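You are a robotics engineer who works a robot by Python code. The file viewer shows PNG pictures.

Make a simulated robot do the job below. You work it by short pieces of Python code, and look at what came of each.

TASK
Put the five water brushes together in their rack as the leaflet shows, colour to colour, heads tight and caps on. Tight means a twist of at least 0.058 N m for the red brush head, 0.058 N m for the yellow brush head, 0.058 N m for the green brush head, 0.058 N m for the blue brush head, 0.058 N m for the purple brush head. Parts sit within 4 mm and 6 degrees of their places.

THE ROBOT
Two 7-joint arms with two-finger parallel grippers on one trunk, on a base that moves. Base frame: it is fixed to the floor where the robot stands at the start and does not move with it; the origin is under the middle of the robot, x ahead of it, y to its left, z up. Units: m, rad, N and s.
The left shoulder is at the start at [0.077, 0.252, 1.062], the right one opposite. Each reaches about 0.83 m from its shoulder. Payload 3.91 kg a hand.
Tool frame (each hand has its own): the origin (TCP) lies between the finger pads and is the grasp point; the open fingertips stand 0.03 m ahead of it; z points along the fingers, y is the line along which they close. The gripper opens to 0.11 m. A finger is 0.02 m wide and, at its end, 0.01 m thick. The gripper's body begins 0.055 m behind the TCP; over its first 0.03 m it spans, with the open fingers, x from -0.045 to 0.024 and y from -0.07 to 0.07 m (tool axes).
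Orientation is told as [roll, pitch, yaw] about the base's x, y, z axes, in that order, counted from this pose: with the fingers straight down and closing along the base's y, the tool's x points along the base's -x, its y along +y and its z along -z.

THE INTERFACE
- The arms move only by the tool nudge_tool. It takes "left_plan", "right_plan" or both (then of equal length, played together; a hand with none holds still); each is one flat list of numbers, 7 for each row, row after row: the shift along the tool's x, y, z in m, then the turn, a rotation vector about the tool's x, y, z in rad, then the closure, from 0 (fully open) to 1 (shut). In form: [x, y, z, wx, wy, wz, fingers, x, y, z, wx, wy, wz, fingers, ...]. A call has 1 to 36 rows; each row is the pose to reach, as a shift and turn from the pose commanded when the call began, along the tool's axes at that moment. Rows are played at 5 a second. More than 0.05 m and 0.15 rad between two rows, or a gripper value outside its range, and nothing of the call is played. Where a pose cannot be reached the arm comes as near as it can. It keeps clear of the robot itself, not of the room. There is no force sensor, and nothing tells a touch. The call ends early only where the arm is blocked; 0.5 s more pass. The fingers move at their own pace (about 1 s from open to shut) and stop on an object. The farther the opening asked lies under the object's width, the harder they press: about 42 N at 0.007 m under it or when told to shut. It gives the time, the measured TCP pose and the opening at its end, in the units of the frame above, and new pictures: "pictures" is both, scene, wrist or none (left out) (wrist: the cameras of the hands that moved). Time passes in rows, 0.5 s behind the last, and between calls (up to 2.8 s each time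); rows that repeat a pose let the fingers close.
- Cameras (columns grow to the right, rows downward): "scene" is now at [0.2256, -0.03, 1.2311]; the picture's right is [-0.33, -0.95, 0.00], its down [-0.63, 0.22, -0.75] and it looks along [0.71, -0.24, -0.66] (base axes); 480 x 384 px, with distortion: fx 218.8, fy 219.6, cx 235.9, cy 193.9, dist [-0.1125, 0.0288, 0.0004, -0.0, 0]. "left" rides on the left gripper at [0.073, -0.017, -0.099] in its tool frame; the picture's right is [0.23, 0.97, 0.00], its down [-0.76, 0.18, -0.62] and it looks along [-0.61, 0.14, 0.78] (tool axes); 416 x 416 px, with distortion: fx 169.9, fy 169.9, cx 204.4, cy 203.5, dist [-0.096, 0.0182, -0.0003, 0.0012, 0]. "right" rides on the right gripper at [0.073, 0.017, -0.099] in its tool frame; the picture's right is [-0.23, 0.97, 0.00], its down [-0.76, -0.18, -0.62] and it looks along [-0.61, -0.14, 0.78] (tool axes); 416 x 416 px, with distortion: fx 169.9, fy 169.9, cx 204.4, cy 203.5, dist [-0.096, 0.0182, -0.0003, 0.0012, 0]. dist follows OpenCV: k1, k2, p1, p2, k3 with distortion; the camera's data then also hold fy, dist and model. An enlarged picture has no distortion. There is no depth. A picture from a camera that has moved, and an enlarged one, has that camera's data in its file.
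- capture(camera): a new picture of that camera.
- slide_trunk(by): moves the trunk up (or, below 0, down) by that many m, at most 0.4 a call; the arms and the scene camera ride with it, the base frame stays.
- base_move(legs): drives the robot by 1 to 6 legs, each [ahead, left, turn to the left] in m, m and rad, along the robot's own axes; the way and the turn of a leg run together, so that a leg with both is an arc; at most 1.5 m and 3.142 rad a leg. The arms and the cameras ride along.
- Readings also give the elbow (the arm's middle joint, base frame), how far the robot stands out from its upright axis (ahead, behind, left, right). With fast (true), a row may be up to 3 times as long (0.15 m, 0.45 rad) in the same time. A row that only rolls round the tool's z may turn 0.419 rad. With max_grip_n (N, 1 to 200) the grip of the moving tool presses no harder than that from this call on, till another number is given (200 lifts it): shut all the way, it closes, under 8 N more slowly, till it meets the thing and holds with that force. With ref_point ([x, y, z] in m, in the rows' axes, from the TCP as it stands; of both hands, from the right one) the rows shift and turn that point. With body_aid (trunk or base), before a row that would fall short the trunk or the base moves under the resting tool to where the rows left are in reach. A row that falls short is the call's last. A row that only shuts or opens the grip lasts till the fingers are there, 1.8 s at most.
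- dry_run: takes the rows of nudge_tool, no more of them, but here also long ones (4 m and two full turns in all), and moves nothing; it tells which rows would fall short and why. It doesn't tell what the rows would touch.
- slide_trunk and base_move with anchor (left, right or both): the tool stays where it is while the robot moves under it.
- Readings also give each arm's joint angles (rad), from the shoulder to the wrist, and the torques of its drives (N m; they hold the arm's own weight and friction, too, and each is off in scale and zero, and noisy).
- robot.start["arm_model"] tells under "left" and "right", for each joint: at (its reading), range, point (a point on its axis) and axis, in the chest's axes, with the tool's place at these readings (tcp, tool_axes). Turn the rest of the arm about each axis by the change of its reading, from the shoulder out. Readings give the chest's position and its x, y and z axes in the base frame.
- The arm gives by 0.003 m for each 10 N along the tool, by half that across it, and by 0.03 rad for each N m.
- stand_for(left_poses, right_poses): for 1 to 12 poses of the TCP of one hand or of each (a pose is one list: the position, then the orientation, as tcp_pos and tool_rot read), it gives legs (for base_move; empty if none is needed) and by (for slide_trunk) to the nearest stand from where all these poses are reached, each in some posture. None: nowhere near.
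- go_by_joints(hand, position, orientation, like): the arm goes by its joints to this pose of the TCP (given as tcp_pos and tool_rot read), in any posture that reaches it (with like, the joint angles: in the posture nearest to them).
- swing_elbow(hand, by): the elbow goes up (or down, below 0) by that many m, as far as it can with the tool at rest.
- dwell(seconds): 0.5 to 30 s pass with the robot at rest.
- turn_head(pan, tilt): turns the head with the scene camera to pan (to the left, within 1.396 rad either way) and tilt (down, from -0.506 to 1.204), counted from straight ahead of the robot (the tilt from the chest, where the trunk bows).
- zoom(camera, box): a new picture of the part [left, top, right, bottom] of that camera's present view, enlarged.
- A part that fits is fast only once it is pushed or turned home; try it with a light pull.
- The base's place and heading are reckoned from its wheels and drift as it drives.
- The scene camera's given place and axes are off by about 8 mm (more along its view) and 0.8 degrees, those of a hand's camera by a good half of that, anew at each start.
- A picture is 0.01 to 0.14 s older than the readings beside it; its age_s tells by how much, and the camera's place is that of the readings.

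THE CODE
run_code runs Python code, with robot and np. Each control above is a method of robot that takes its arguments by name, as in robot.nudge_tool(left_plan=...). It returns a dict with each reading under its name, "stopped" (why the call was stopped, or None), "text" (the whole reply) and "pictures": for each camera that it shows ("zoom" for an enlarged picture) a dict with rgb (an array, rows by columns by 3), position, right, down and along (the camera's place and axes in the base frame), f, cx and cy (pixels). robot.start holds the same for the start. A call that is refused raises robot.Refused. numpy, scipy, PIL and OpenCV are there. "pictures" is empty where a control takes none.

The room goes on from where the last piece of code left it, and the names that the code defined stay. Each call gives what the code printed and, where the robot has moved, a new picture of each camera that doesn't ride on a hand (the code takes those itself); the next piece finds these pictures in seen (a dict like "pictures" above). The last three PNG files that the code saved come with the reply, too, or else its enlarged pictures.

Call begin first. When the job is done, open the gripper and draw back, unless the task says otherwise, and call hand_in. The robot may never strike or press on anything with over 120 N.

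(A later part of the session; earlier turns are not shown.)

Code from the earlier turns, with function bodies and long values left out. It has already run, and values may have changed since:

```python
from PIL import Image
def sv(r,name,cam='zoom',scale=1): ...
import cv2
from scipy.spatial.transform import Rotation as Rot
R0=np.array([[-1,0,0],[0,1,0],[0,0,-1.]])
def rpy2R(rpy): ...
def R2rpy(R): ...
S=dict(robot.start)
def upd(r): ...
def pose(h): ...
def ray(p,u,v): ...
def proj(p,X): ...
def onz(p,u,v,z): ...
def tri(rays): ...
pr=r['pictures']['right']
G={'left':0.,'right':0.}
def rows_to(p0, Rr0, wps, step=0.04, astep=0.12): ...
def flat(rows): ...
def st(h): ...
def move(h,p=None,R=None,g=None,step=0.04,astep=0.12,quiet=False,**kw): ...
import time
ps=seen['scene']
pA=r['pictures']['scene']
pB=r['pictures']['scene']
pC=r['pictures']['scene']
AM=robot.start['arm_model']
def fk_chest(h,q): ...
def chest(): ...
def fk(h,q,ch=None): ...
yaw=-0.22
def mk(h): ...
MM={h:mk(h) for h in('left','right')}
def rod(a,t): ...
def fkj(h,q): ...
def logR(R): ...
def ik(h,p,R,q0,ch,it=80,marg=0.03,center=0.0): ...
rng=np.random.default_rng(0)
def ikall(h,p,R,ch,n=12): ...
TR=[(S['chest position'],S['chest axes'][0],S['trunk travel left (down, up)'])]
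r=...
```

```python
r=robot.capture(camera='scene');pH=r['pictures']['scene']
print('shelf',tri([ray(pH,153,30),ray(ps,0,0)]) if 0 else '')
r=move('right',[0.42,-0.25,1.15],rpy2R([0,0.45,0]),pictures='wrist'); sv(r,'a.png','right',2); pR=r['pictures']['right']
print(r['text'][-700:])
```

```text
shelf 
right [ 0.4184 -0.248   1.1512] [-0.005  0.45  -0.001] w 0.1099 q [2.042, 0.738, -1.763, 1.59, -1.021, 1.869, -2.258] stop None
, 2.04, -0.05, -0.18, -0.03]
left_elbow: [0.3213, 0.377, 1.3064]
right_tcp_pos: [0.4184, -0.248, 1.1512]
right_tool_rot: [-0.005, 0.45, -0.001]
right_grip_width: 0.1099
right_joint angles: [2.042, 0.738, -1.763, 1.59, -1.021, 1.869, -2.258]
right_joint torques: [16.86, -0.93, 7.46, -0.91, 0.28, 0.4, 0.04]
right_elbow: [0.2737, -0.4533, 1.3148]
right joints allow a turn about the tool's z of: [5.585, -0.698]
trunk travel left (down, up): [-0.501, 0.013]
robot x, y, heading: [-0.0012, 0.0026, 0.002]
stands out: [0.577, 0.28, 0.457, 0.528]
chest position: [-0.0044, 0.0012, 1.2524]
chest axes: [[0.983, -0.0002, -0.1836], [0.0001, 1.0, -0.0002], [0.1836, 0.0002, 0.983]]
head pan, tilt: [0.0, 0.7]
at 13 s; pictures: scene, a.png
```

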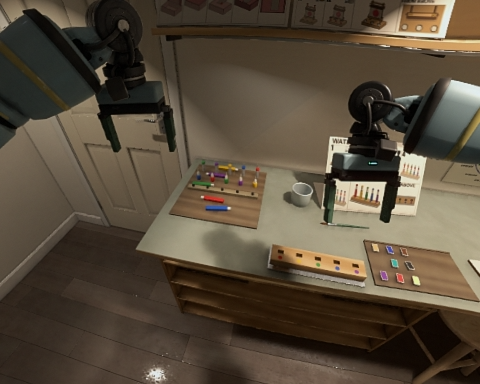

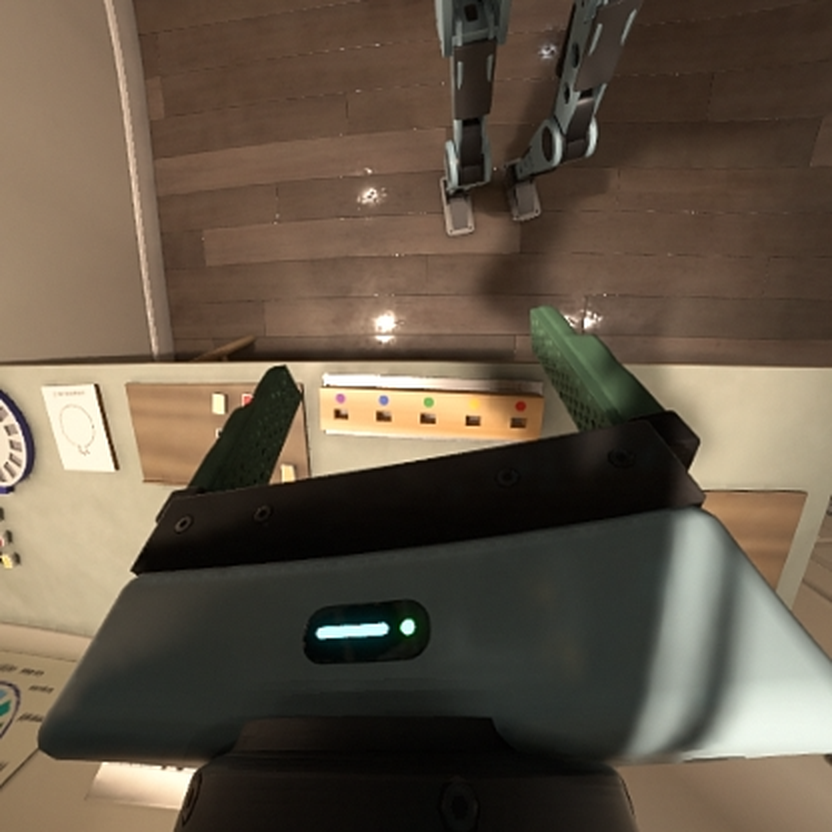

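```python
def Rz(a): return rod(np.array([0,0,1.]),a)
def Ry(a): return rod(np.array([0,1.,0]),a)
def Rx(a): return rod(np.array([1.,0,0]),a)
def chs(ub,vb,hd,lv):
    x,z,t=lv; return np.array([ub,vb,0])+Rz(hd)@np.array([x,0,z]), Rz(hd)@Ry(t)
LV={'mid':(0.0593,1.077,0.557),'hi':(0.0432,1.155,0.453),'lo':(0.068,0.98,0.62)}
T={'yelB':([1.09,0.287,0.82],Rz(np.pi/2)@R0),'yelB2':([1.09,0.287,0.82],Rz(-np.pi/2)@R0),'yelBup':([1.09,0.287,0.92],Rz(-np.pi/2)@R0),
'capG':([1.055,0.42,0.87],R0),'capR':([1.045,0.12,0.87],R0),'capRup':([1.045,0.12,0.97],R0),'headB':([0.975,0.415,0.82],R0),
'red0':([0.565,-0.03,0.9],R0),'red1':([0.565,-0.03,1.03],R0),'pur0':([0.565,-0.28,0.9],R0),'pur1':([0.565,-0.28,1.03],R0),
'redH-':([0.565,-0.03,0.87],Ry(np.pi/2)@R0),'purH-':([0.565,-0.28,0.87],Ry(np.pi/2)@R0),
'red45+':([0.565,-0.03,0.87],Ry(-np.pi/4)@R0),'pur45+':([0.565,-0.28,0.87],Ry(-np.pi/4)@R0),
'red45-':([0.565,-0.03,0.87],Ry(np.pi/4)@R0),'pur45-':([0.565,-0.28,0.87],Ry(np.pi/4)@R0)}
t0=time.time()
for (ub,vb,hd,lv) in [(0.26,0.155,-0.83,'mid'),(0.26,0.1,-0.6,'mid')]:
    ch=chs(ub,vb,hd,LV[lv]);print(ub,vb,hd,lv,'shoulder',ch[0]+ch[1]@[0.02,0.252,0])
    for n,(p,R) in T.items():
        o=ikall('left',p,R,ch,n=6)
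        print('  ',n,len(o),(round(o[0][0],2),o[0][1].round(2),o[0][2].round(2)) if o else None)
print(time.time()-t0)
```

```text
0.26 0.155 -0.83 mid shoulder [0.4974 0.2688 1.0664]
   yelB 6 (np.float64(0.67), array([ 2.2 ,  0.43,  1.9 ,  0.96,  1.3 ,  1.32, -2.08]), array([0.81, 0.17, 1.08]))
   yelB2 5 (np.float64(0.42), array([ 1.5 ,  1.26, -0.82,  0.96,  1.34, -1.59, -1.11]), array([0.8 , 0.4 , 1.01]))
   yelBup 3 (np.float64(0.52), array([-0.16,  2.04,  0.19,  0.97, -0.94,  1.33,  1.94]), array([0.8 , 0.37, 1.16]))
   capG 5 (np.float64(0.61), array([2.3 , 0.58, 1.75, 1.1 , 1.31, 1.4 , 2.33]), array([0.83, 0.22, 1.11]))
   capR 5 (np.float64(0.46), array([-0.57,  2.11,  0.79,  1.17,  1.94, -1.31,  0.83]), array([0.82, 0.32, 1.13]))
   capRup 4 (np.float64(0.44), array([-0.43,  2.12,  0.88,  1.12,  1.91, -1.55,  0.82]), array([0.81, 0.32, 1.16]))
   headB 6 (np.float64(0.51), array([ 2.03,  0.39,  1.68,  1.53, -1.48, -1.5 , -1.1 ]), array([0.81, 0.16, 1.03]))
   red0 3 (np.float64(0.18), array([ 2.27,  0.57, -1.62,  2.33, -1.47,  1.51, -0.56]), array([0.81, 0.16, 1.11]))
   red1 5 (np.float64(0.31), array([ 2.5 ,  0.57, -1.41,  2.21, -1.11,  1.66, -0.62]), array([0.8 , 0.17, 1.18]))
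   pur0 4 (np.float64(0.38), array([ 2.18, -0.02, -1.58,  1.26,  1.63, -1.58,  2.1 ]), array([ 0.7 , -0.  ,  1.08]))
   pur1 6 (np.float64(0.35), array([ 2.49, -0.06, -1.62,  1.12, -1.21,  1.66, -1.13]), array([0.67, 0.01, 1.18]))
   redH- 3 (np.float64(0.66), array([ 1.45,  0.82, -1.29,  1.82, -0.47,  1.35, -1.68]), array([0.8 , 0.27, 0.92]))
   purH- 4 (np.float64(0.24), array([ 1.76, -0.07, -1.37,  0.46, -0.42,  1.77, -1.81]), array([0.67, 0.  , 0.95]))
   red45+ 1 (np.float64(0.2), array([ 2.53, -0.04, -2.04,  2.32, -1.62,  1.74, -0.04]), array([0.68, 0.01, 1.18]))
   pur45+ 2 (np.float64(0.1), array([ 2.21, -0.3 , -1.87,  1.24,  1.19, -1.85,  2.33]), array([ 0.61, -0.04,  1.08]))
   red45- 6 (np.float64(0.39), array([ 1.91,  0.85, -1.52,  2.12, -1.03,  1.19, -1.2 ]), array([0.83, 0.25, 1.02]))
   pur45- 4 (np.float64(0.5), array([ 1.97,  0.1 , -1.49,  1.02, -0.96,  1.43, -1.46]), array([0.72, 0.03, 1.02]))
0.26 0.1 -0.6 mid shoulder [0.4652 0.2649 1.0664]
   yelB 6 (np.float64(0.57), array([ 2.05,  0.93, -1.67,  0.62, -1.46,  1.44, -1.28]), array([0.79, 0.35, 1.05]))
   yelB2 5 (np.float64(0.43), array([ 1.84,  0.9 , -1.08,  0.62, -1.89,  1.58,  1.84]), array([0.79, 0.34, 1.02]))
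   yelBup 4 (np.float64(0.33), array([ 2.18,  0.94, -1.48,  0.64,  1.48, -1.67, -1.27]), array([0.79, 0.35, 1.08]))
   capG 4 (np.float64(0.5), array([2.17, 0.46, 1.67, 0.83, 1.46, 1.51, 2.45]), array([0.8 , 0.25, 1.08]))
   capR 5 (np.float64(0.45), array([ 2.13,  0.81, -1.59,  0.94, -1.56,  1.55, -2.41]), array([0.8 , 0.3 , 1.07]))
   capRup 5 (np.float64(0.3), array([ 2.33,  0.77, -1.67,  0.88, -1.49,  1.7 , -2.43]), array([0.79, 0.29, 1.12]))
   headB 4 (np.float64(0.77), array([ 0.08,  1.8 ,  0.02,  1.37,  1.88, -1.17,  0.39]), array([0.7 , 0.5 , 1.12]))
   red0 2 (np.float64(0.2), array([ 2.28,  0.44, -1.63,  2.32, -1.46,  1.48, -0.67]), array([0.79, 0.18, 1.11]))
   red1 2 (np.float64(0.32), array([ 2.5 ,  0.45, -1.39,  2.19, -1.1 ,  1.64, -0.75]), array([0.77, 0.2 , 1.19]))
   pur0 2 (np.float64(0.21), array([ 2.23, -0.19, -1.63,  1.25, -1.45,  1.53, -1.11]), array([0.68, 0.01, 1.1 ]))
   pur1 3 (np.float64(0.18), array([ 2.5 , -0.22, -1.57,  1.12, -1.21,  1.66, -1.19]), array([0.65, 0.01, 1.18]))
   redH- 2 (np.float64(0.55), array([ 1.54,  0.64, -1.39,  1.75, -0.48,  1.46, -1.67]), array([0.76, 0.28, 0.91]))
   purH- 0 None
   red45+ 3 (np.float64(0.16), array([ 2.53, -0.14, -1.99,  2.35, -1.7 ,  1.74, -0.11]), array([0.68, 0.03, 1.18]))
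   pur45+ 0 None
   red45- 4 (np.float64(0.45), array([ 1.88,  0.67, -1.48,  2.06, -1.04,  1.31, -1.25]), array([0.79, 0.26, 1.  ]))
   pur45- 3 (np.float64(0.3), array([ 1.98, -0.11, -1.53,  0.95, -0.93,  1.48, -1.54]), array([0.7 , 0.03, 1.02]))
5.6850690841674805
at 13 s; pictures: none, as the robot has not moved
```

```python
r=move('right',[0.42,-0.25,1.24],rpy2R([0,0,0]))
r=upd(robot.slide_trunk(by=-0.15)); st('left');st('right')
r=upd(robot.base_move(legs=[[0,0,-1.05],[0.05,0.24,0]])); print(r['text'])
r=upd(robot.turn_head(pan=0.8,tilt=0.8))
```

```text
right [ 0.4198 -0.2516  1.2383] [-0.001 -0.002 -0.003] w 0.1099 q [2.231, 0.857, -1.658, 1.808, -1.197, 1.765, -2.166] stop None
left [0.5244 0.1861 1.0935] [-0.001  0.001  0.   ] w 0.1102 q [2.272, 0.578, -1.216, 1.566, -1.417, 2.012, -2.094] stop None
right [ 0.4186 -0.2522  1.0898] [ 0.002 -0.005 -0.001] w 0.1099 q [2.281, 0.908, -1.157, 2.004, -1.218, 2.011, -1.941] stop None
t: 22.1
left_tcp_pos: [0.6677, -0.2655, 1.0914]
left_tool_rot: [0.001, 0.001, -1.022]
left_grip_width: 0.1102
left_joint angles: [2.271, 0.578, -1.216, 1.566, -1.417, 2.012, -2.094]
left_joint torques: [21.15, -1.48, 8.39, 1.56, -0.11, 0.02, 0.02]
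left_elbow: [0.7752, -0.0105, 1.1478]
right_tcp_pos: [0.2386, -0.4037, 1.09]
right_tool_rot: [0.003, -0.004, -1.025]
right_grip_width: 0.1099
right_joint angles: [2.279, 0.908, -1.157, 2.004, -1.218, 2.011, -1.941]
right_joint torques: [12.62, -0.87, 6.11, -1.95, 0.05, 0.13, -0.09]
right_elbow: [-0.0353, -0.4256, 1.1411]
trunk travel left (down, up): [-0.352, 0.162]
robot x, y, heading: [0.2338, 0.0864, -1.024]
stands out: [0.576, 0.306, 0.487, 0.572]
chest position: [0.2639, 0.0369, 1.0984]
chest axes: [[0.4488, -0.7344, -0.5091], [0.8534, 0.5212, 0.0005], [0.265, -0.4347, 0.8607]]
head pan, tilt: [0.0, 0.7]
at 24 s; pictures: scene
```

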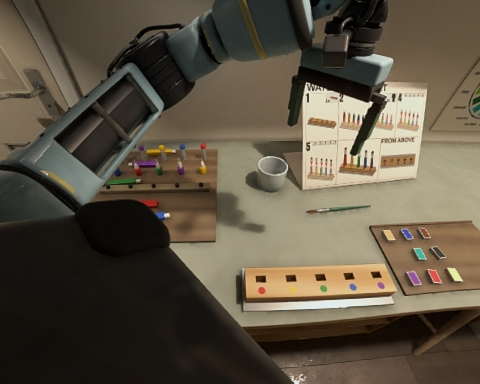

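```python
pN=r['pictures']['scene']
print('red',tri([ray(ps,241,232),ray(pr,497/2,366/2),ray(pR,520/2,406/2),ray(pH,280,260),ray(pB,609/2,232/2),ray(pC,242/2,423/2)]))
print('green',tri([ray(ps,291,229),ray(pr,392/2,365/2),ray(pR,428/2,402/2),ray(pH,317,264),ray(pB,717/2,258/2),ray(pC,335/2,365/2)]))
print('blue',tri([ray(ps,315,227),ray(pr,339/2,366/2),ray(pR,384/2,400/2),ray(pH,337,267),ray(pB,771/2,272/2),ray(pC,377/2,340/2)]))
print('now red',onz(pN,262,290,0.83),onz(pN,381,286,0.83))
r=move('right',[0.25,-0.35,1.05],rpy2R([0,0.9,-1.2]),pictures='wrist'); sv(r,'a.png','right',2); pR2=r['pictures']['right']
```

```text
red (array([ 0.5199, -0.148 ,  0.8334]), [0.005205054293889621, 0.005455382744770415, 0.007034300051729802, 0.010357112931601367, 0.0013079327362654812, 0.009773171669699477])
green (array([ 0.4933, -0.2646,  0.8328]), [0.0027236864123986577, 0.006408863595868284, 0.007931310647248203, 0.009799641005181435, 0.0026671709320290724, 0.008393177763029683])
blue (array([ 0.4786, -0.3231,  0.8341]), [0.002964049593709209, 0.006026512148062973, 0.006411736394648473, 0.008283260370629394, 0.004125586064108171, 0.0069126395550545665])
now red [ 0.5302 -0.1297  0.83  ] [ 0.4766 -0.3643  0.83  ]
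right [ 0.251  -0.35    1.0505] [-0.006  0.904 -1.199] w 0.1099 q [2.243, 0.794, -1.51, 1.731, -0.557, 2.011, -1.744] stop None
at 26 s; pictures: scene, a.png
```

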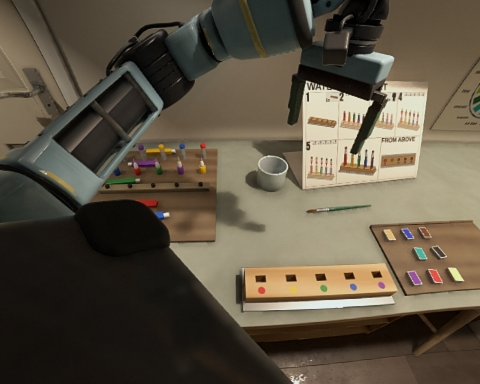

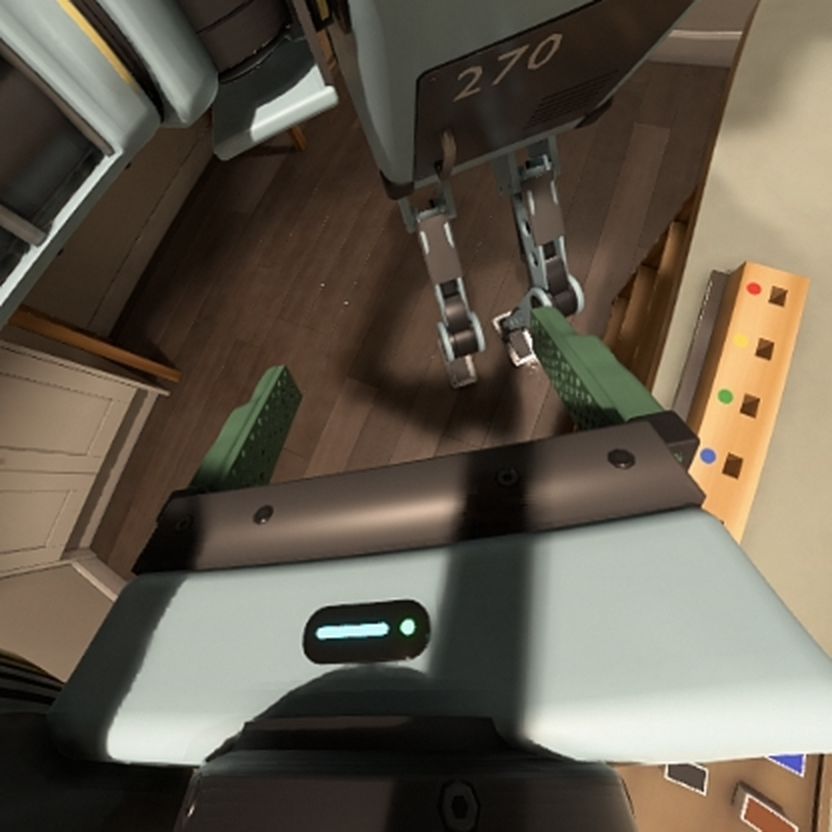

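```python
TH=-0.222
def uv(X): return Rz(-TH)@np.array(X)
def W(u,v=None,z=None): 
    return Rz(TH)@(np.array(u,float) if v is None else np.array([u,v,z],float))
for z in(0.35,0.45,0.55): print('knee',uv(onz(pR2,583/2,300/2,z)))
print('foot',uv(onz(pR2,535/2,360/2,0.02)),'cab',uv(onz(pR2,612/2,305/2,0)),'edge',uv(onz(pR2,700/2,190/2,0.79)),uv(onz(pR2,655/2,385/2,0.79)))
print('base',uv(S['robot x, y, heading'][:2]+[0]))
for n,(u,v,z) in dict(yellow=(160,152,.81),capR=(203,160,.80),headY=(203,172,.80),trayFR=(215,241,.80),red=(262,290,.833)).items(): print(n,uv(onz(pN,u,v,z)))
for n,(u,v,z) in dict(yellow=(151,143,.81),capG=(119,151,.80),capR=(189,147,.80),trayFR=(201,205,.80),red=(241,232,.833)).items(): print(n,uv(onz(ps,u,v,z)))
```

```text
knee [0.4229 0.2209 0.35  ]
knee [0.4143 0.1569 0.45  ]
knee [0.4058 0.0929 0.55  ]
foot [0.378  0.1578 0.02  ] cab [0.5519 0.4633 0.    ] edge [0.4694 0.1399 0.79  ] [ 0.4888 -0.1282  0.79  ]
base [0.2093 0.1359 0.    ]
yellow [1.029  0.3085 0.81  ]
capR [0.9931 0.1521 0.8   ]
headY [0.9296 0.1453 0.8   ]
trayFR [0.6745 0.0902 0.8   ]
red [ 0.5446 -0.0094  0.833 ]
yellow [1.0599 0.2803 0.81  ]
capG [1.0314 0.4089 0.8   ]
capR [1.0222 0.1223 0.8   ]
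trayFR [0.6811 0.0701 0.8   ]
red [ 0.5457 -0.0275  0.833 ]
at 26 s; pictures: none, as the robot has not moved
```

```python
r=move('right',[0.24,-0.40,1.09],rpy2R([0,0,-1.02]))
r=upd(robot.base_move(legs=[[0.0,0.045,0]])); print(S['robot x, y, heading'],S['stopped'],uv(S['robot x, y, heading'][:2]+[0]))
RT=Rz(TH)
def TRm(yaw=0,pitch=0,roll=0): return RT@Rz(yaw)@Ry(pitch)@Rx(roll)@R0
def dry(h,wps,step=0.04,astep=0.12):
    p0,Rr0=pose(h);rows=rows_to(p0,Rr0,[(np.array(p),R,G[h]) for p,R in wps],step,astep)
    return robot.dry_run(**{h+'_plan':flat(rows)})
print(dry('left',[(W(0.54,-0.10,1.0),TRm(0,0.2))])['text'])
```

```text
right [ 0.2392 -0.4     1.0903] [ 0.    -0.007 -1.027] w 0.1099 q [2.543, 0.946, -1.477, 2.019, -1.138, 1.85, -1.991] stop None
[0.2731, 0.1074, -1.023] None [0.2428 0.1649 0.    ]
every row is in reach
at 29 s; pictures: scene
```

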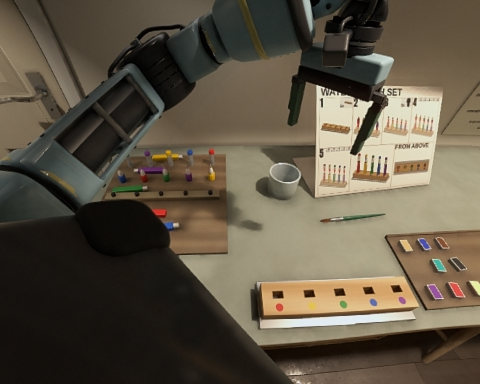

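```python
CAL={'left':[],'right':[]}
def grab(h):
    r=robot.capture(camera=h);p=r['pictures'][h];p=dict(p);p['tp'],p['tR']=pose(h);p['q']=S[h+'_joint angles'];p['h']=h;return p
def mont(ims,name,cols=3,scale=1):
    ims=[np.asarray(i) for i in ims];H=max(i.shape[0] for i in ims);Wd=max(i.shape[1] for i in ims)
    rows=(len(ims)+cols-1)//cols;o=np.zeros((rows*H,cols*Wd,3),np.uint8)
    for k,i in enumerate(ims): o[k//cols*H:k//cols*H+i.shape[0],k%cols*Wd:k%cols*Wd+i.shape[1]]=i
    im=Image.fromarray(o)
    if scale!=1: im=im.resize((int(im.width*scale),int(im.height*scale)),Image.LANCZOS)
    im.save(name)
def dwell(t=0.5): return upd(robot.dwell(seconds=t))
for (p,R) in [((0.56,-0.12,1.0),TRm(0,0.2)),((0.56,-0.12,0.92),TRm(0,0.0)),((0.56,-0.18,0.95),TRm(-0.8,0.0)),((0.56,-0.2,0.96),TRm(-1.57,0.0)),((0.60,-0.15,0.96),TRm(-2.4,0.0)),((0.56,-0.12,0.96),TRm(-3.1,0.0))]:
    r=move('left',W(p),R)
    dwell(0.5);CAL['left'].append(grab('left'))
mont([c['rgb'] for c in CAL['left']],'a.png')
```

```text
left [ 0.5191 -0.2395  1.0004] [ 0.001  0.196 -0.222] w 0.1102 q [2.351, 0.403, -1.545, 1.833, -1.169, 1.506, -0.901] stop None
left [ 0.5189 -0.243   0.9222] [-0.001  0.003 -0.222] w 0.1102 q [2.299, 0.333, -1.689, 1.908, -1.417, 1.459, -0.787] stop None
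left [ 0.507  -0.2975  0.9491] [ 0.007  0.003 -1.025] w 0.1102 q [2.267, 0.199, -1.618, 1.648, -1.408, 1.55, -1.702] stop None
left [ 0.5021 -0.3187  0.9588] [-0.003 -0.001 -1.79 ] w 0.1102 q [2.241, 0.147, -1.559, 1.546, -1.433, 1.604, -2.508] stop None
left [ 0.5338 -0.2931  0.9606] [ 0.001 -0.003 -2.313] w 0.1102 q [2.159, 0.262, -1.433, 1.674, -1.51, 1.712, -3.012] stop None
left [ 0.5344 -0.2925  0.9591] [ 0.001 -0.005 -2.313] w 0.1102 q [2.112, 0.262, -1.408, 1.676, -1.545, 1.73, -3.014] stop None
at 40 s; pictures: scene, a.png
```

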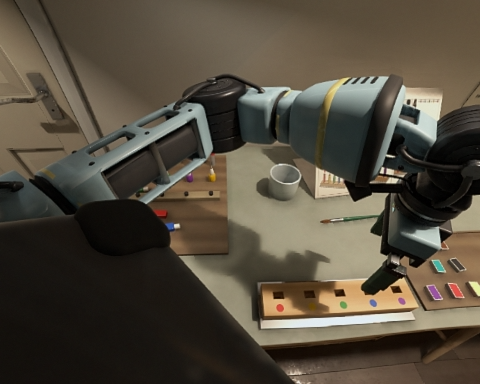

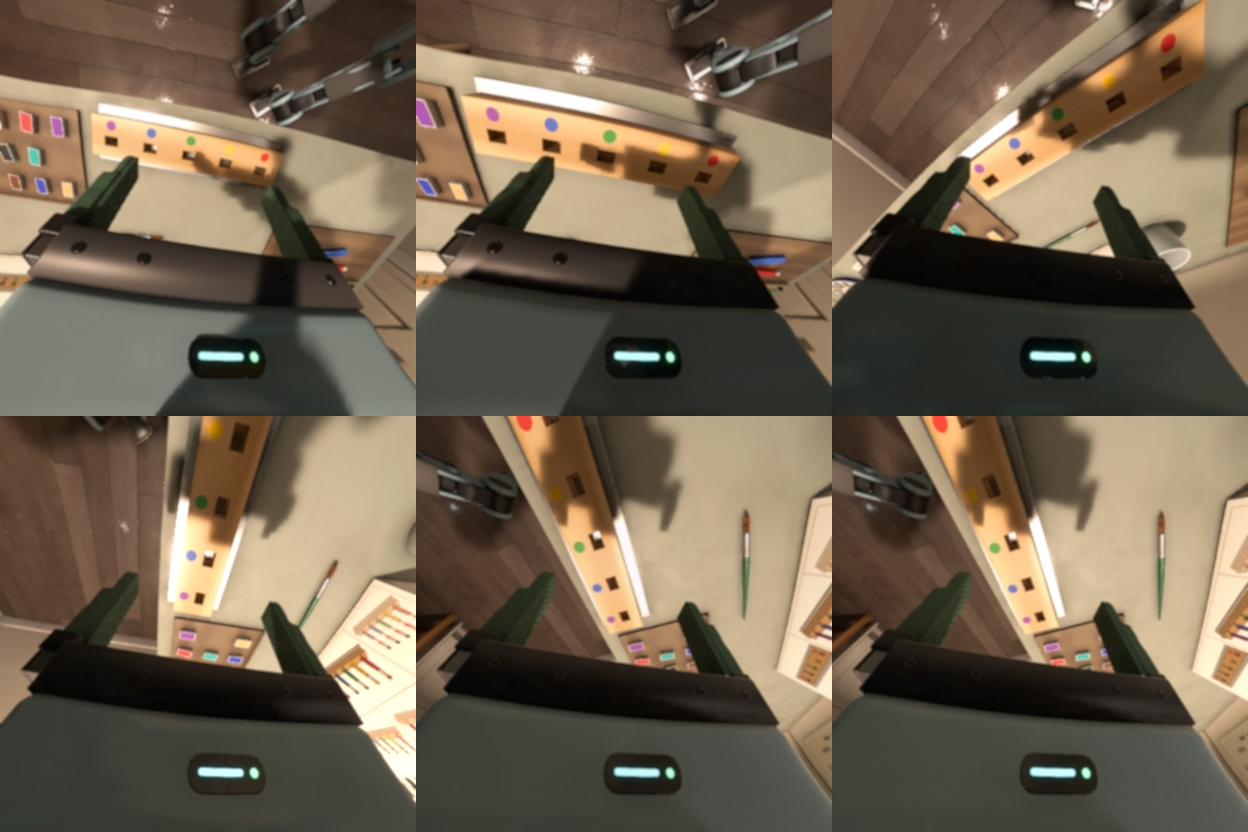

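```python
CMD={}
def sync(h): CMD[h]=pose(h)
def short(r): return any(s in r['text'] for s in('out of reach','blocked','short by'))
def tst(h):
    p,R=pose(h);e=Rot.from_matrix(RT.T@R@R0.T).as_euler('xyz')
    print(h,'uvz',uv(p),'rpy',e.round(3),'w',S[h+'_grip_width'],'q',S[h+'_joint angles'],'' if not S['stopped'] else 'STOP '+str(S['stopped']))
def path(h,wps,step=0.04,astep=0.12,quiet=False,hold=0,**kw):
    # wps: (p world or None,R or None,g or None)
    if h not in CMD: sync(h)
    p0,Rr0=CMD[h];L=[];p,R,g=p0,Rr0,G[h]
    for w in wps:
        p=p if w[0] is None else np.array(w[0],float);R=R if w[1] is None else w[1]
        if len(w)>2 and w[2] is not None: g=w[2]
        L.append((p,R,g))
    rows=rows_to(p0,Rr0,L,step,astep);rows+= [rows[-1]]*hold
    ab=[(p0+Rr0@np.array(x[:3]),Rr0@Rot.from_rotvec(x[3:6]).as_matrix(),x[6]) for x in rows]
    for k in range(0,len(ab),36):
        p0,Rr0=CMD[h];ch=ab[k:k+36]
        rr=[list(Rr0.T@(a-p0))+list(Rot.from_matrix(Rr0.T@B).as_rotvec())+[gg] for a,B,gg in ch]
        r=upd(robot.nudge_tool(**{h+'_plan':flat(rr)},**kw));G[h]=ch[-1][2]
        r['bad']=bool(r['stopped']) or short(r)
        if r['bad']:
            sync(h);print('!!',[l for l in r['text'].split('\n') if any(s in l for s in('reach','block','short','stop'))]);tst(h);return r
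        CMD[h]=(ch[-1][0],ch[-1][1])
    if not quiet: tst(h)
    return r
def move(h,p=None,R=None,g=None,**kw): return path(h,[(p,R,g)],**kw)
def err(h):
    p,R=pose(h);return (uv(p-CMD[h][0])*1000).round(1),(uv(logR(R@CMD[h][1].T))*1000).round(1)
for (p,R) in [((0.56,-0.15,0.96),TRm(-0.5,0.4)),((0.56,-0.15,0.96),TRm(0.7,0.0)),((0.55,-0.12,0.94),TRm(1.57,0.0)),((0.53,-0.15,0.96),TRm(2.4,0.0)),((0.53,-0.14,0.94),TRm(3.1,0.0)),((0.55,-0.12,0.95),TRm(3.1,-0.4))]:
    r=move('left',W(p),R);print(err('left'))
    dwell(0.5);print(err('left'));CAL['left'].append(grab('left'))
mont([c['rgb'] for c in CAL['left'][6:]],'a.png')
```

```text
left uvz [ 0.5594 -0.1478  0.9608] rpy [-0.001  0.397 -0.498] w 0.1102 q [2.168, 0.281, -1.489, 1.562, -1.115, 1.655, -1.517] 
(array([-0.6,  2.2,  0.8]), array([-2.2, -2.2,  2.4]))
(array([-0.6,  2.2,  0.8]), array([-1.8, -1.3,  4.4]))
left uvz [ 0.5589 -0.1478  0.96  ] rpy [ 0.    -0.001  0.705] w 0.1102 q [2.396, 0.267, -1.682, 1.78, -1.309, 1.484, -0.15] 
(array([-1.1,  2.2,  0. ]), array([ 0.6, -0.8,  5. ]))
(array([-1. ,  2.2,  0.1]), array([ 0.6, -0.8,  3. ]))
left uvz [ 0.5501 -0.119   0.9394] rpy [-0.001  0.     1.579] w 0.1102 q [2.44, 0.304, -1.785, 1.92, -1.307, 1.361, 0.791] 
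(array([ 0.1,  1. , -0.6]), array([ 0., -1.,  9.]))
(array([ 0. ,  0.9, -0.4]), array([-0.,  2.,  5.]))
left uvz [ 0.5291 -0.1494  0.9614] rpy [0.    0.001 2.406] w 0.1102 q [2.527, 0.187, -1.82, 1.799, -1.197, 1.33, 1.58] 
(array([-0.9,  0.6,  1.4]), array([-0.7, -0.7,  6. ]))
(array([-0.9,  0.6,  1.6]), array([-0.7, -0.7,  5. ]))
left uvz [ 0.5291 -0.1377  0.9399] rpy [0.001 0.    3.105] w 0.1102 q [2.59, 0.18, -1.927, 1.855, -1.166, 1.213, 2.278] 
(array([-0.9,  2.3, -0.1]), array([-1.,  0.,  5.]))
(array([-0.9,  2.1, -0.2]), array([0., 0., 3.]))
left uvz [ 0.55   -0.1195  0.9518] rpy [ 0.002 -0.395  3.101] w 0.1102 q [2.426, 0.424, -1.815, 1.831, -0.956, 1.206, 2.009] 
(array([0. , 0.5, 1.8]), array([-2. , -4.9,  1.8]))
(array([0.2, 0.5, 1.8]), array([-2. , -4.9,  1.8]))
at 56 s; pictures: scene, a.png
```

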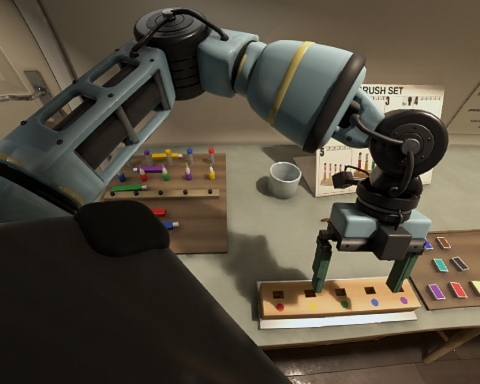

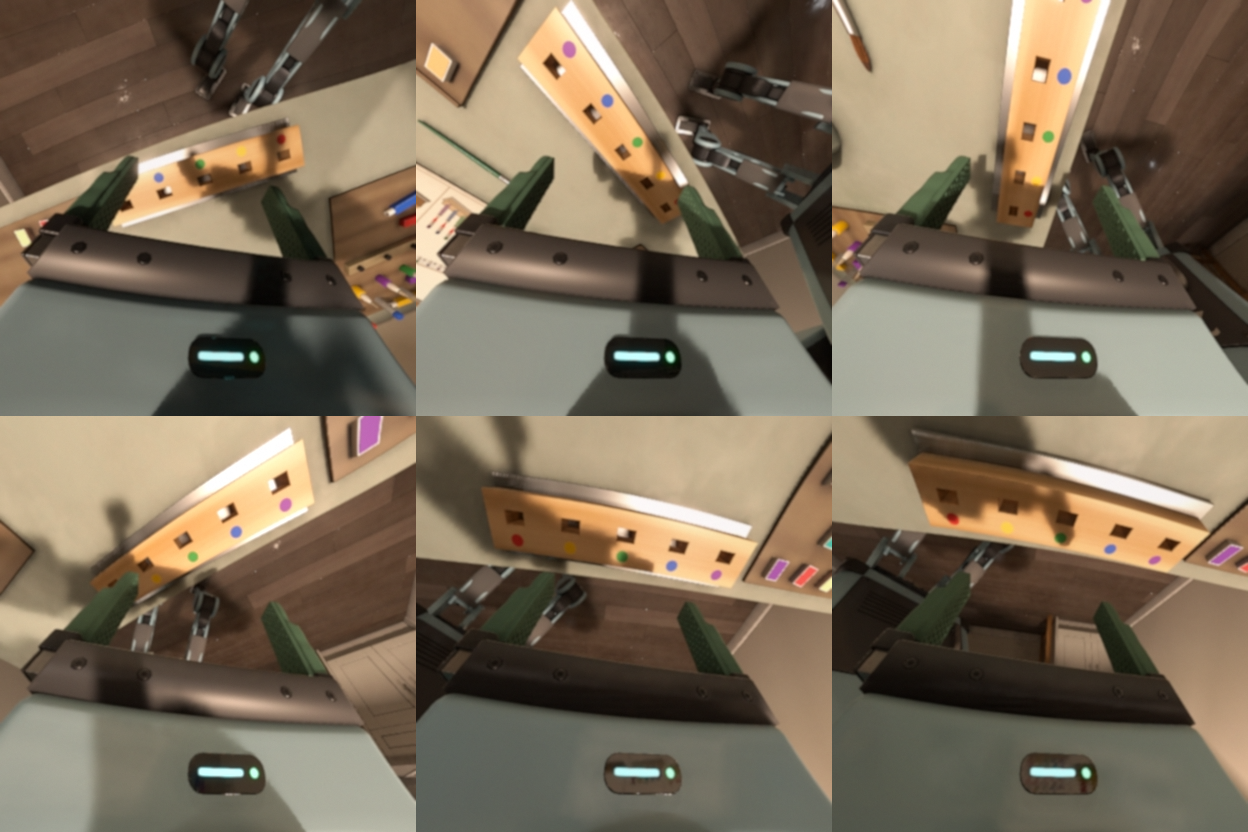

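```python
from scipy import ndimage as ndi
from scipy.optimize import least_squares
COL=['red','yellow','green','blue','purple']
def score(rgb,c):
    f=rgb.astype(float)+4;r,g,b=np.log(f[...,0]),np.log(f[...,1]),np.log(f[...,2])
    return {'red':r-g,'green':g-r,'blue':b-r,'purple':b-g,'yellow':g-b}[c]
def finddot(rgb,c,uv0,win):
    u0,v0=int(round(uv0[0])),int(round(uv0[1]));H,Wd=rgb.shape[:2]
    if not(3<u0<Wd-4 and 3<v0<H-4): return None
    x0,x1,y0,y1=max(0,u0-win),min(Wd,u0+win+1),max(0,v0-win),min(H,v0+win+1)
    sub=rgb[y0:y1,x0:x1].astype(float)
    s=sub.sum(2)+1;r,g,b=sub[...,0]/s,sub[...,1]/s,sub[...,2]/s
    sc={'red':r-g,'green':g-r,'blue':b-r,'purple':b-g,'yellow':g-b}[c]*(s>120)+(s<=120)*-1
    bg=np.median(sc);mx=ndi.uniform_filter(sc,3).max()
    if mx-bg<0.12: return None
    lab,n=ndi.label(sc>(bg+mx)/2);k=np.unravel_index(ndi.uniform_filter(sc,3).argmax(),sc.shape);m=lab==lab[k]
    if lab[k]==0 or m[0].any() or m[-1].any() or m[:,0].any() or m[:,-1].any(): return None
    w=np.clip((sc-bg)/(mx-bg)*1.6-0.3,0,1)*ndi.binary_dilation(m,iterations=1)
    cy,cx=ndi.center_of_mass(w);return np.array([cx+x0,cy+y0]),m.sum()
DOT=np.array([W(0.547,-0.008-0.06*i,0.833) for i in range(5)])
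def collect(views,camf=lambda c:c,win=16):
    obs=[];ims=[]
    for k,c in enumerate(views):
        im=c['rgb'].copy()
        for i in(0,2,3,4):
            cc=camf(c)
            if (DOT[i]-cc['position'])@cc['along']<0.03: continue
            q=proj(cc,DOT[i]);d=finddot(c['rgb'],COL[i],q,win)
            cv2.drawMarker(im,tuple(int(x) for x in np.clip(q,-999,999)),(255,255,255),0,5)
            if d is not None: obs.append((k,i,d[0]));cv2.circle(im,tuple(int(round(x)) for x in d[0]),8,(0,255,255),1)
        ims.append(im[:260])
    return obs,ims
obsL,ims=collect(CAL['left']);mont(ims,'a.png')
c=CAL['left'][3];print(c['tR'].T@(c['position']-c['tp']),c['tR'].T@np.array([c['right'],c['down'],c['along']]).T)
c=CAL['left'][7];print(c['tR'].T@(c['position']-c['tp']),c['tR'].T@np.array([c['right'],c['down'],c['along']]).T)
```

```text
[ 0.0713 -0.0152 -0.1   ] [[ 0.2262 -0.7621 -0.6067]
 [ 0.974   0.1783  0.1392]
 [ 0.0022 -0.6225  0.7827]]
[ 0.0739 -0.0189 -0.0992] [[ 0.2272 -0.7607 -0.608 ]
 [ 0.9738  0.1767  0.1429]
 [-0.0013 -0.6245  0.781 ]]
at 56 s; pictures: a.png
```

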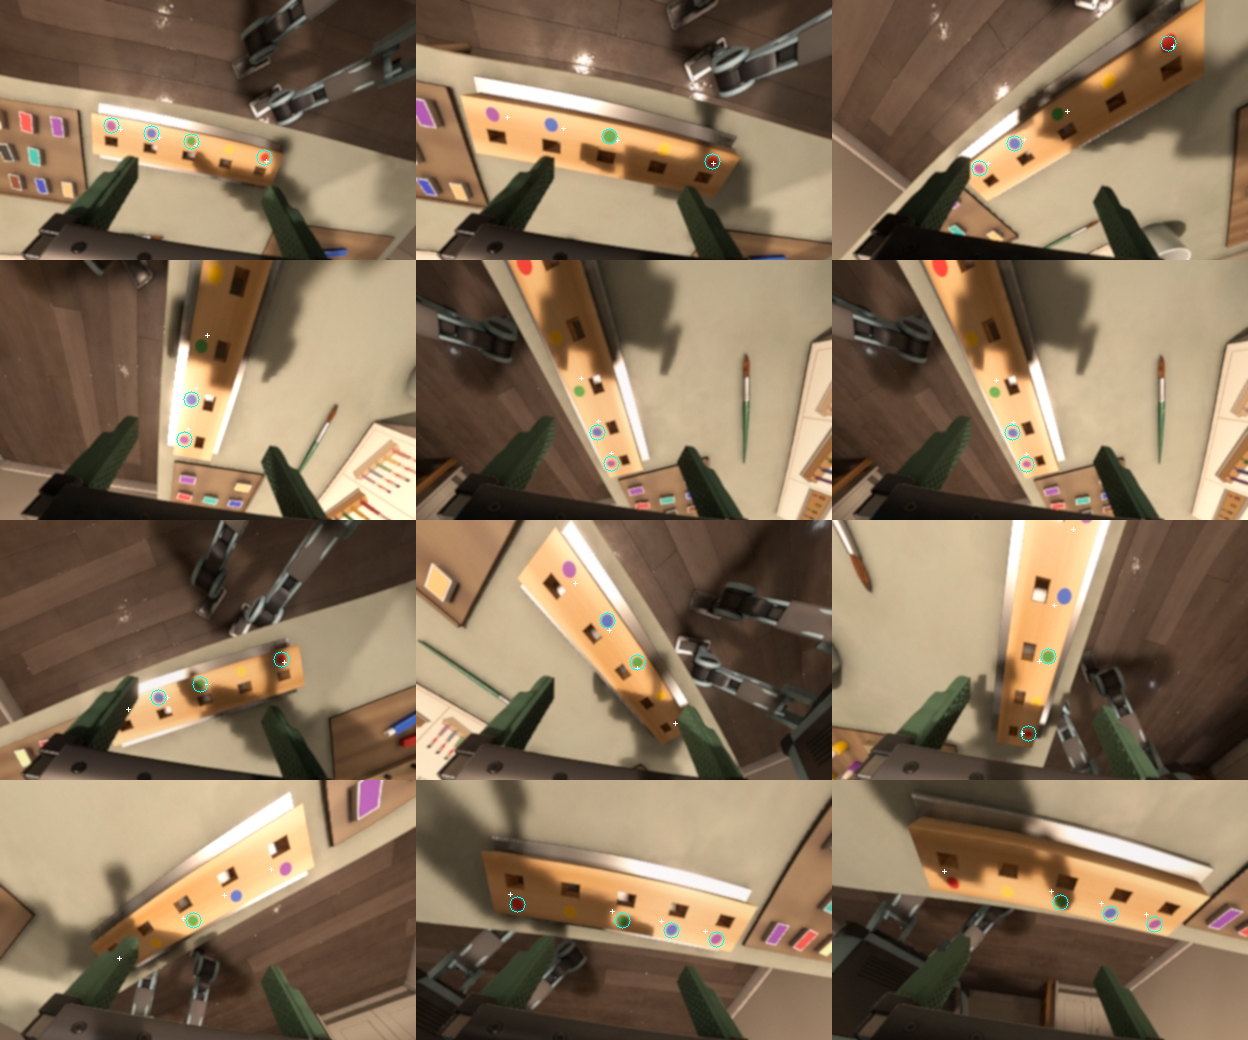

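```python
def camR(c): 
    M=np.array([c['right'],c['down'],c['along']]).T;U,_,Vt=np.linalg.svd(M);return U@Vt
NOM={'left':(np.array([0.073,-0.017,-0.099]),None),'right':(np.array([0.073,0.017,-0.099]),None)}
def nomfit(h):
    V=CAL[h];t=np.mean([c['tR'].T@(c['position']-c['tp']) for c in V],0);R=Rot.from_matrix([c['tR'].T@camR(c) for c in V]).mean().as_matrix();return t,R
NOM['left']=nomfit('left');print(NOM['left'])
def setcam(c,pos,R):
    d=dict(c);d['position']=pos;d['right'],d['down'],d['along']=R.T;return d
def cam_A(c,x):
    R=camR(c);return setcam(c,c['position']+R@x[:3],R@Rot.from_rotvec(x[3:6]).as_matrix())
def cam_B(c,x):
    t,Rn=NOM[c['h']];R=c['tR']@Rn;return setcam(c,c['tp']+c['tR']@t+R@x[:3],R@Rot.from_rotvec(x[3:6]).as_matrix())
def dots(y): return np.array([W(y[0]+np.sin(y[3])*y[4]*i,y[1]-np.cos(y[3])*y[4]*i,y[2]) for i in range(5)])
def fit(views,obs,camf,y0=[0.547,-0.008,0.833,0,0.06]):
    def res(x):
        D=dots(x[6:]);cs=[camf(c,x) for c in views]
        return np.concatenate([proj(cs[k],D[i])-u for k,i,u in obs])
    s=least_squares(res,np.r_[np.zeros(6),y0],loss='soft_l1',f_scale=0.5,x_scale=0.01)
    return s
for f in(cam_A,cam_B):
    s=fit(CAL['left'],obsL,f);DOT=dots(s.x[6:])
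    obsL,ims=collect(CAL['left'],lambda c:f(c,s.x),14)
    s=fit(CAL['left'],obsL,f);print(f.__name__,s.x,'rms',np.sqrt((s.fun**2).mean()),len(obsL))
    print([ (k,i,tuple(s.fun[2*j:2*j+2].round(1).tolist())) for j,(k,i,u) in enumerate(obsL)])
for c in CAL['left']: print((c['tR'].T@(c['position']-c['tp'])-NOM['left'][0])*1000,1000*logR(NOM['left'][1].T@c['tR'].T@camR(c)))
```

```text
(array([ 0.0732, -0.0169, -0.0994]), array([[ 0.2265, -0.7615, -0.6072],
       [ 0.974 ,  0.1768,  0.1416],
       [-0.0004, -0.6235,  0.7818]]))
cam_A [-0.0006 -0.0025  0.0007 -0.0075 -0.0007  0.0044  0.5406 -0.0182  0.8403  0.0067  0.0603] rms 0.5652960271885638 42
[(0, 0, (-0.2, 0.2)), (0, 2, (0.3, 0.3)), (0, 3, (0.3, 0.3)), (0, 4, (0.3, 0.2)), (1, 0, (0.0, -0.7)), (1, 2, (0.0, -0.4)), (1, 3, (-0.3, -0.6)), (1, 4, (-0.8, -0.8)), (2, 0, (0.3, 0.4)), (2, 2, (0.6, 0.2)), (2, 3, (0.4, 0.3)), (2, 4, (0.3, 0.2)), (3, 2, (-0.3, -0.8)), (3, 3, (-0.2, -0.6)), (3, 4, (-0.2, -0.6)), (4, 2, (0.8, -0.2)), (4, 3, (0.8, -0.3)), (4, 4, (0.6, -0.6)), (5, 2, (0.8, 0.5)), (5, 3, (0.7, 0.3)), (5, 4, (0.5, 0.0)), (6, 0, (-0.3, 0.2)), (6, 2, (-0.1, 0.2)), (6, 3, (0.1, 0.0)), (7, 0, (3.3, -0.5)), (7, 2, (-0.0, 0.1)), (7, 3, (0.0, 0.0)), (7, 4, (-0.2, -0.3)), (8, 0, (-0.3, -0.5)), (8, 2, (-0.4, -0.7)), (8, 3, (-0.4, -1.2)), (9, 2, (-0.0, 0.2)), (9, 3, (-0.1, 0.1)), (9, 4, (-0.1, 0.2)), (10, 0, (-0.3, 0.5)), (10, 2, (-0.3, 0.3)), (10, 3, (-0.6, 0.3)), (10, 4, (-1.1, 0.3)), (11, 0, (-0.5, 0.6)), (11, 2, (0.2, 0.3)), (11, 3, (0.2, 0.1)), (11, 4, (-0.2, 0.1))]
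cam_B [ 0.0019 -0.0043  0.0042 -0.0048 -0.0076 -0.0059  0.5393 -0.0179  0.8376  0.0123  0.06  ] rms 0.553121378733118 42
[(0, 0, (-0.2, 0.3)), (0, 2, (-0.5, 0.2)), (0, 3, (-0.6, 0.1)), (0, 4, (-0.6, -0.0)), (1, 0, (1.0, 0.3)), (1, 2, (0.8, 0.2)), (1, 3, (1.1, 0.1)), (1, 4, (1.6, -0.1)), (2, 0, (-0.4, -0.1)), (2, 2, (-0.2, -0.1)), (2, 3, (-0.1, -0.0)), (2, 4, (0.2, -0.4)), (3, 2, (-0.1, -0.0)), (3, 3, (0.1, 0.1)), (3, 4, (0.1, 0.0)), (4, 2, (0.1, 0.1)), (4, 3, (0.2, 0.0)), (4, 4, (0.1, -0.2)), (5, 2, (-0.7, -0.4)), (5, 3, (-0.5, -0.3)), (5, 4, (-0.5, -0.3)), (6, 0, (0.7, 0.4)), (6, 2, (0.1, 0.2)), (6, 3, (0.2, -0.1)), (7, 0, (3.5, -0.1)), (7, 2, (-0.4, -0.1)), (7, 3, (-0.5, -0.2)), (7, 4, (-0.7, -0.3)), (8, 0, (0.1, -0.2)), (8, 2, (0.1, -0.0)), (8, 3, (0.1, -0.2)), (9, 2, (-0.3, -0.1)), (9, 3, (-0.6, -0.0)), (9, 4, (-0.6, 0.2)), (10, 0, (0.4, -0.2)), (10, 2, (0.5, 0.1)), (10, 3, (0.6, 0.4)), (10, 4, (0.7, 0.7)), (11, 0, (-0.0, 0.3)), (11, 2, (-0.2, 0.0)), (11, 3, (-0.0, -0.0)), (11, 4, (0.0, 0.1))]
[ 0.9159 -2.0576 -1.7788] [-1.09   -0.6019 -1.4067]
[-0.7864  0.0951  0.907 ] [-3.6345  1.9041  0.8529]
[-1.7094 -0.1017  1.0625] [ 3.2601 -1.9807 -2.2404]
[-1.9147  1.7291 -0.6134] [ 1.3757 -2.1977 -1.3499]
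[-0.8433  0.2117 -0.2215] [-1.1831  1.724  -0.8052]
[ 0.2189 -0.2239 -0.6727] [ 0.9471 -0.4425 -1.0123]
[ 0.3644 -0.2847 -1.0168] [1.6504 1.534  1.5729]
[ 0.671  -2.002   0.2389] [-1.299   1.1149 -0.0101]
[0.3515 0.4467 0.4796] [ 0.5726 -0.8045  0.6969]
[ 1.3535 -0.326   1.4873] [-1.2202  0.2176  2.6416]
[ 1.5608  1.8656 -0.8872] [0.6458 0.1975 1.2543]
[-0.1823  0.6476  1.0151] [-0.025  -0.6649 -0.1941]
at 56 s; pictures: none, as the robot has not moved
```

```python
MOUNT={}
def toolavg(c):
    t,Rn=NOM[c['h']];Rc=camR(c)@Rn.T
    R=Rot.from_matrix([Rc,c['tR']]).mean().as_matrix()
    p=(c['position']-R@t+c['tp'])/2
    return p,R
def cam_C(c,x):
    t,Rn=NOM[c['h']];p,Rt=toolavg(c);R=Rt@Rn;return setcam(c,p+Rt@t+R@x[:3],R@Rot.from_rotvec(x[3:6]).as_matrix())
obsL=[o for o in obsL if not(o[0]==7 and o[1]==0)]
s=fit(CAL['left'],obsL,cam_C);print(s.x,'rms',np.sqrt((s.fun**2).mean()));MOUNT['left']=s.x[:6].copy();RACK=s.x[6:].copy();DOT=dots(RACK)
J=s.jac;print('sd',np.sqrt(np.diag(np.linalg.inv(J.T@J)))*0.35*2)
def cal(c): 
    d=cam_C(c,MOUNT[c['h']]);d['tp'],d['tR']=toolavg(c);d['raw']=c;return d
def look(h): return cal(grab(h))
def zoomat(c,X,half=35,cam=None):
    # c: calibrated full view; returns calibrated zoom view centred on world point X
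    cam=cam or c['h'];raw=c['raw'];q=proj(c,X) if len(X)==3 else np.array(X,float)
    H,Wd=c['rgb'].shape[:2];hx=half*Wd/H
    q=np.clip(q,[hx,half],[Wd-hx,H-half])
    box=[int(round(q[0]-hx)),int(round(q[1]-half)),int(round(q[0]+hx)),int(round(q[1]+half))]
    z=dict(robot.zoom(camera=cam,box=box)['pictures']['zoom'])
    dR=camR(raw).T@camR(z)
    if np.linalg.norm(logR(dR))<0.004: dR=np.eye(3)
    z['dpos']=z['position']-raw['position'];z['drot']=logR(camR(raw).T@camR(z))
    z=setcam(z,c['position'],camR(c)@dR);z['h']=c['h'];z['tp'],z['tR']=c.get('tp'),c.get('tR');return z
r=move('left',W(0.615,-0.10,0.90),TRm(0,0));dwell(0.5)
c=look('left');Z=[zoomat(c,DOT[i]+W(0.02,0,0)) for i in(0,1,2,3)]
print([(z['dpos'],z['drot'],z['f'],z['cx'],z['cy']) for z in Z])
mont([z['rgb'] for z in Z],'a.png',2,1.5)
```

```text
[ 0.0007 -0.0036  0.0028 -0.0064 -0.0043 -0.0012  0.5399 -0.0183  0.839   0.0101  0.06  ] rms 0.25489854547076196
sd [0.0011 0.0015 0.0011 0.0057 0.0047 0.0049 0.0007 0.0009 0.0014 0.0052 0.0004]
left uvz [ 0.6146 -0.0976  0.9013] rpy [-0.003 -0.004  0.001] w 0.1102 q [2.176, 0.494, -1.642, 1.946, -1.527, 1.513, -0.892] 
[(array([0., 0., 0.]), array([0., 0., 0.]), 867.0, -329.9, 605.7), (array([0., 0., 0.]), array([0., 0., 0.]), 906.1, 0.1, 709.4), (array([0., 0., 0.]), array([0., 0., 0.]), 872.2, 394.9, 794.4), (array([0., 0., 0.]), array([0., 0., 0.]), 806.1, 778.5, 849.9)]
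at 62 s; pictures: scene, a.png
```

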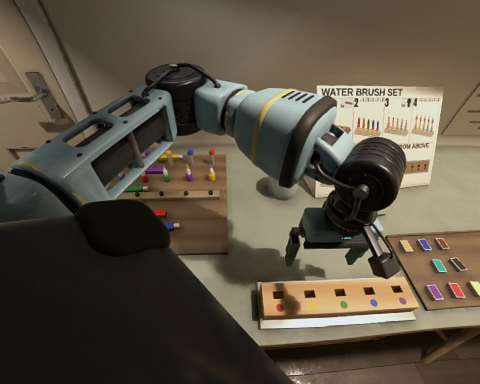

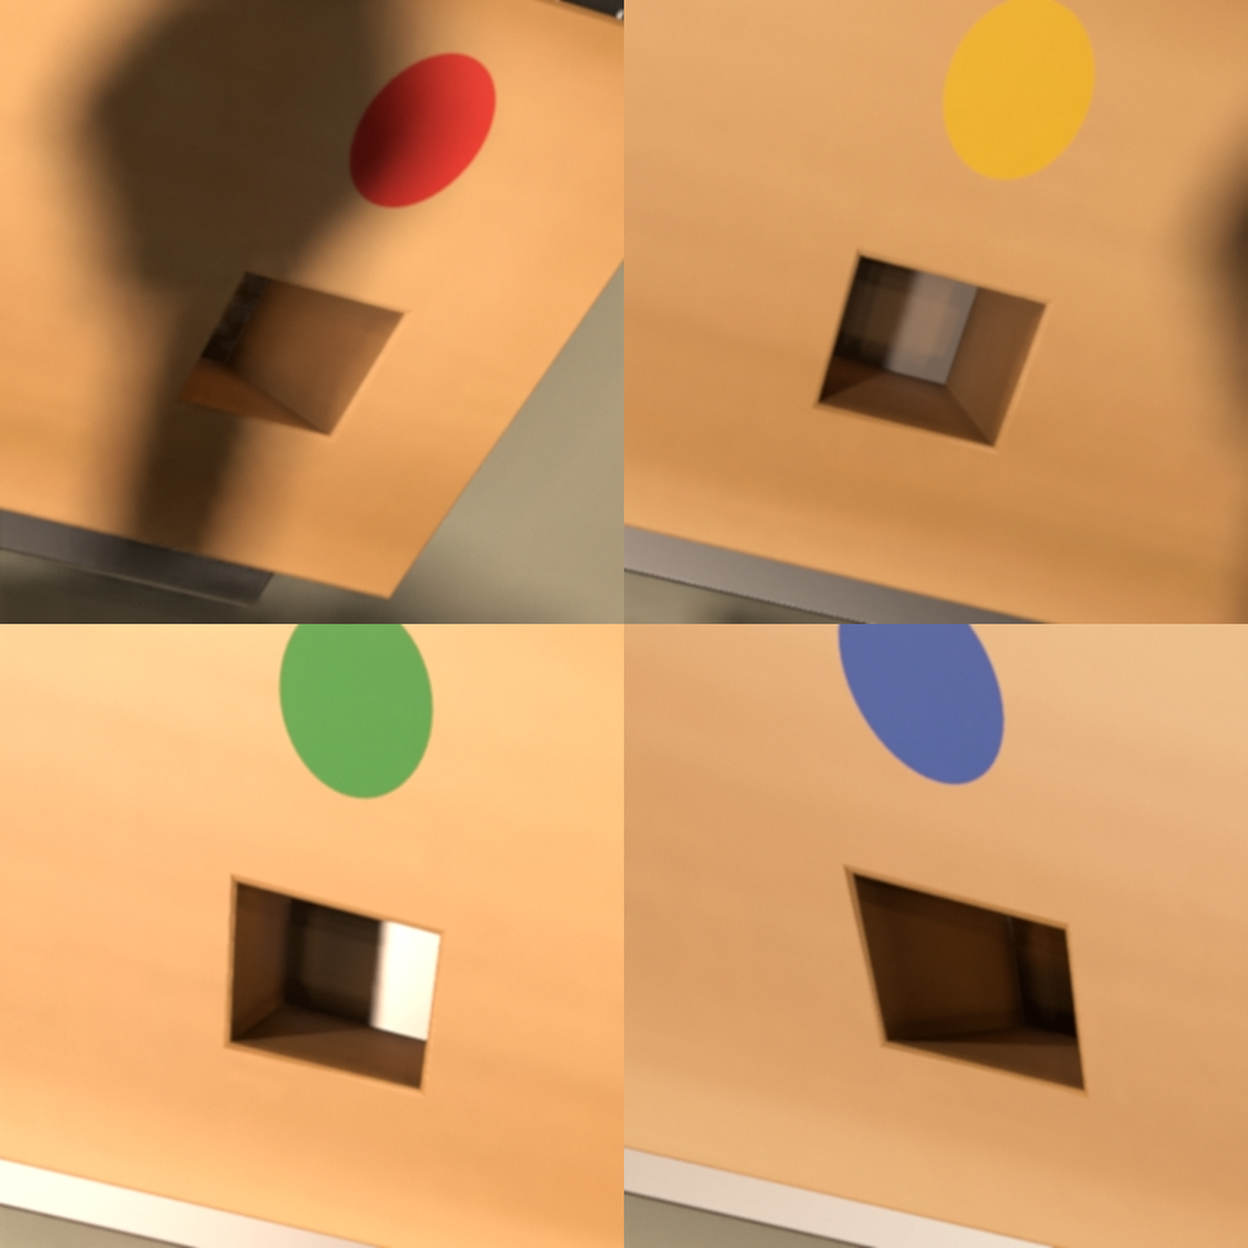

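```python
def mp(k,x,y,cols=2,sc=1.5,w=416,h=416): return ((x+0.5)/sc-0.5-(k%cols)*w,(y+0.5)/sc-0.5-(k//cols)*h)
cor={0:[(245,271),(405,313),(330,435),(180,400)],1:[(860,255),(1046,304),(994,446),(818,403)],2:[(236,882),(440,934),(421,1089),(231,1042)],3:[(853,872),(1065,929),(1084,1089),(887,1040)]}
for k in cor:
    P=np.array([uv(onz(Z[k],*mp(k,*q),0.8385)) for q in cor[k]]);print(k,P[:,:2].round(4).tolist(),P.mean(0))
for k,q in((0,(422,130)),):print(uv(onz(Z[k],*mp(k,*q),0.839)),uv(DOT[0]))
print('floor of hole',uv(tri([ray(Z[1],*mp(1,945,385)),(onz(Z[1],*mp(1,994,446),0.8385),np.array([0,0,1.]))])[0]))
TV=[]
move('left',W(0.65,0.0,1.0),TRm(0,0))
for (p,R) in [((0.80,0.24,0.98),TRm(0,0.0)),((0.92,0.30,0.97),TRm(0,-0.3))]:
    r=move('left',W(p),R);dwell(0.5);TV.append(look('left'))
mont([c['rgb'] for c in TV],'a.png',2,1.5)
```

```text
0 [[0.5559, -0.0272], [0.5556, -0.0071], [0.5697, -0.0069], [0.5701, -0.0265]] [ 0.5628 -0.0169  0.8385]
1 [[0.5564, -0.0871], [0.5562, -0.0672], [0.5702, -0.0669], [0.5705, -0.0869]] [ 0.5633 -0.077   0.8385]
2 [[0.557, -0.1472], [0.5567, -0.127], [0.5707, -0.1268], [0.571, -0.1468]] [ 0.5639 -0.137   0.8385]
3 [[0.5574, -0.2069], [0.5573, -0.187], [0.5712, -0.1869], [0.5714, -0.2068]] [ 0.5643 -0.1969  0.8385]
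[ 0.5396 -0.0173  0.839 ] [ 0.5399 -0.0183  0.839 ]
floor of hole [ 0.5703 -0.067   0.8101]
left uvz [0.6519 0.0034 1.0003] rpy [-0.001 -0.001  0.003] w 0.1102 q [2.372, 0.813, -1.511, 2.176, -1.283, 1.672, -0.955] 
left uvz [0.7989 0.2416 0.982 ] rpy [ 0.001 -0.001  0.003] w 0.1102 q [2.307, 1.677, -1.438, 2.222, -1.386, 1.84, -1.77] 
left uvz [0.9194 0.3013 0.9719] rpy [ 0.006 -0.303  0.003] w 0.1102 q [2.238, 1.765, -1.438, 2.009, -1.749, 1.66, -2.128]
at 68 s; pictures: scene, a.png
```

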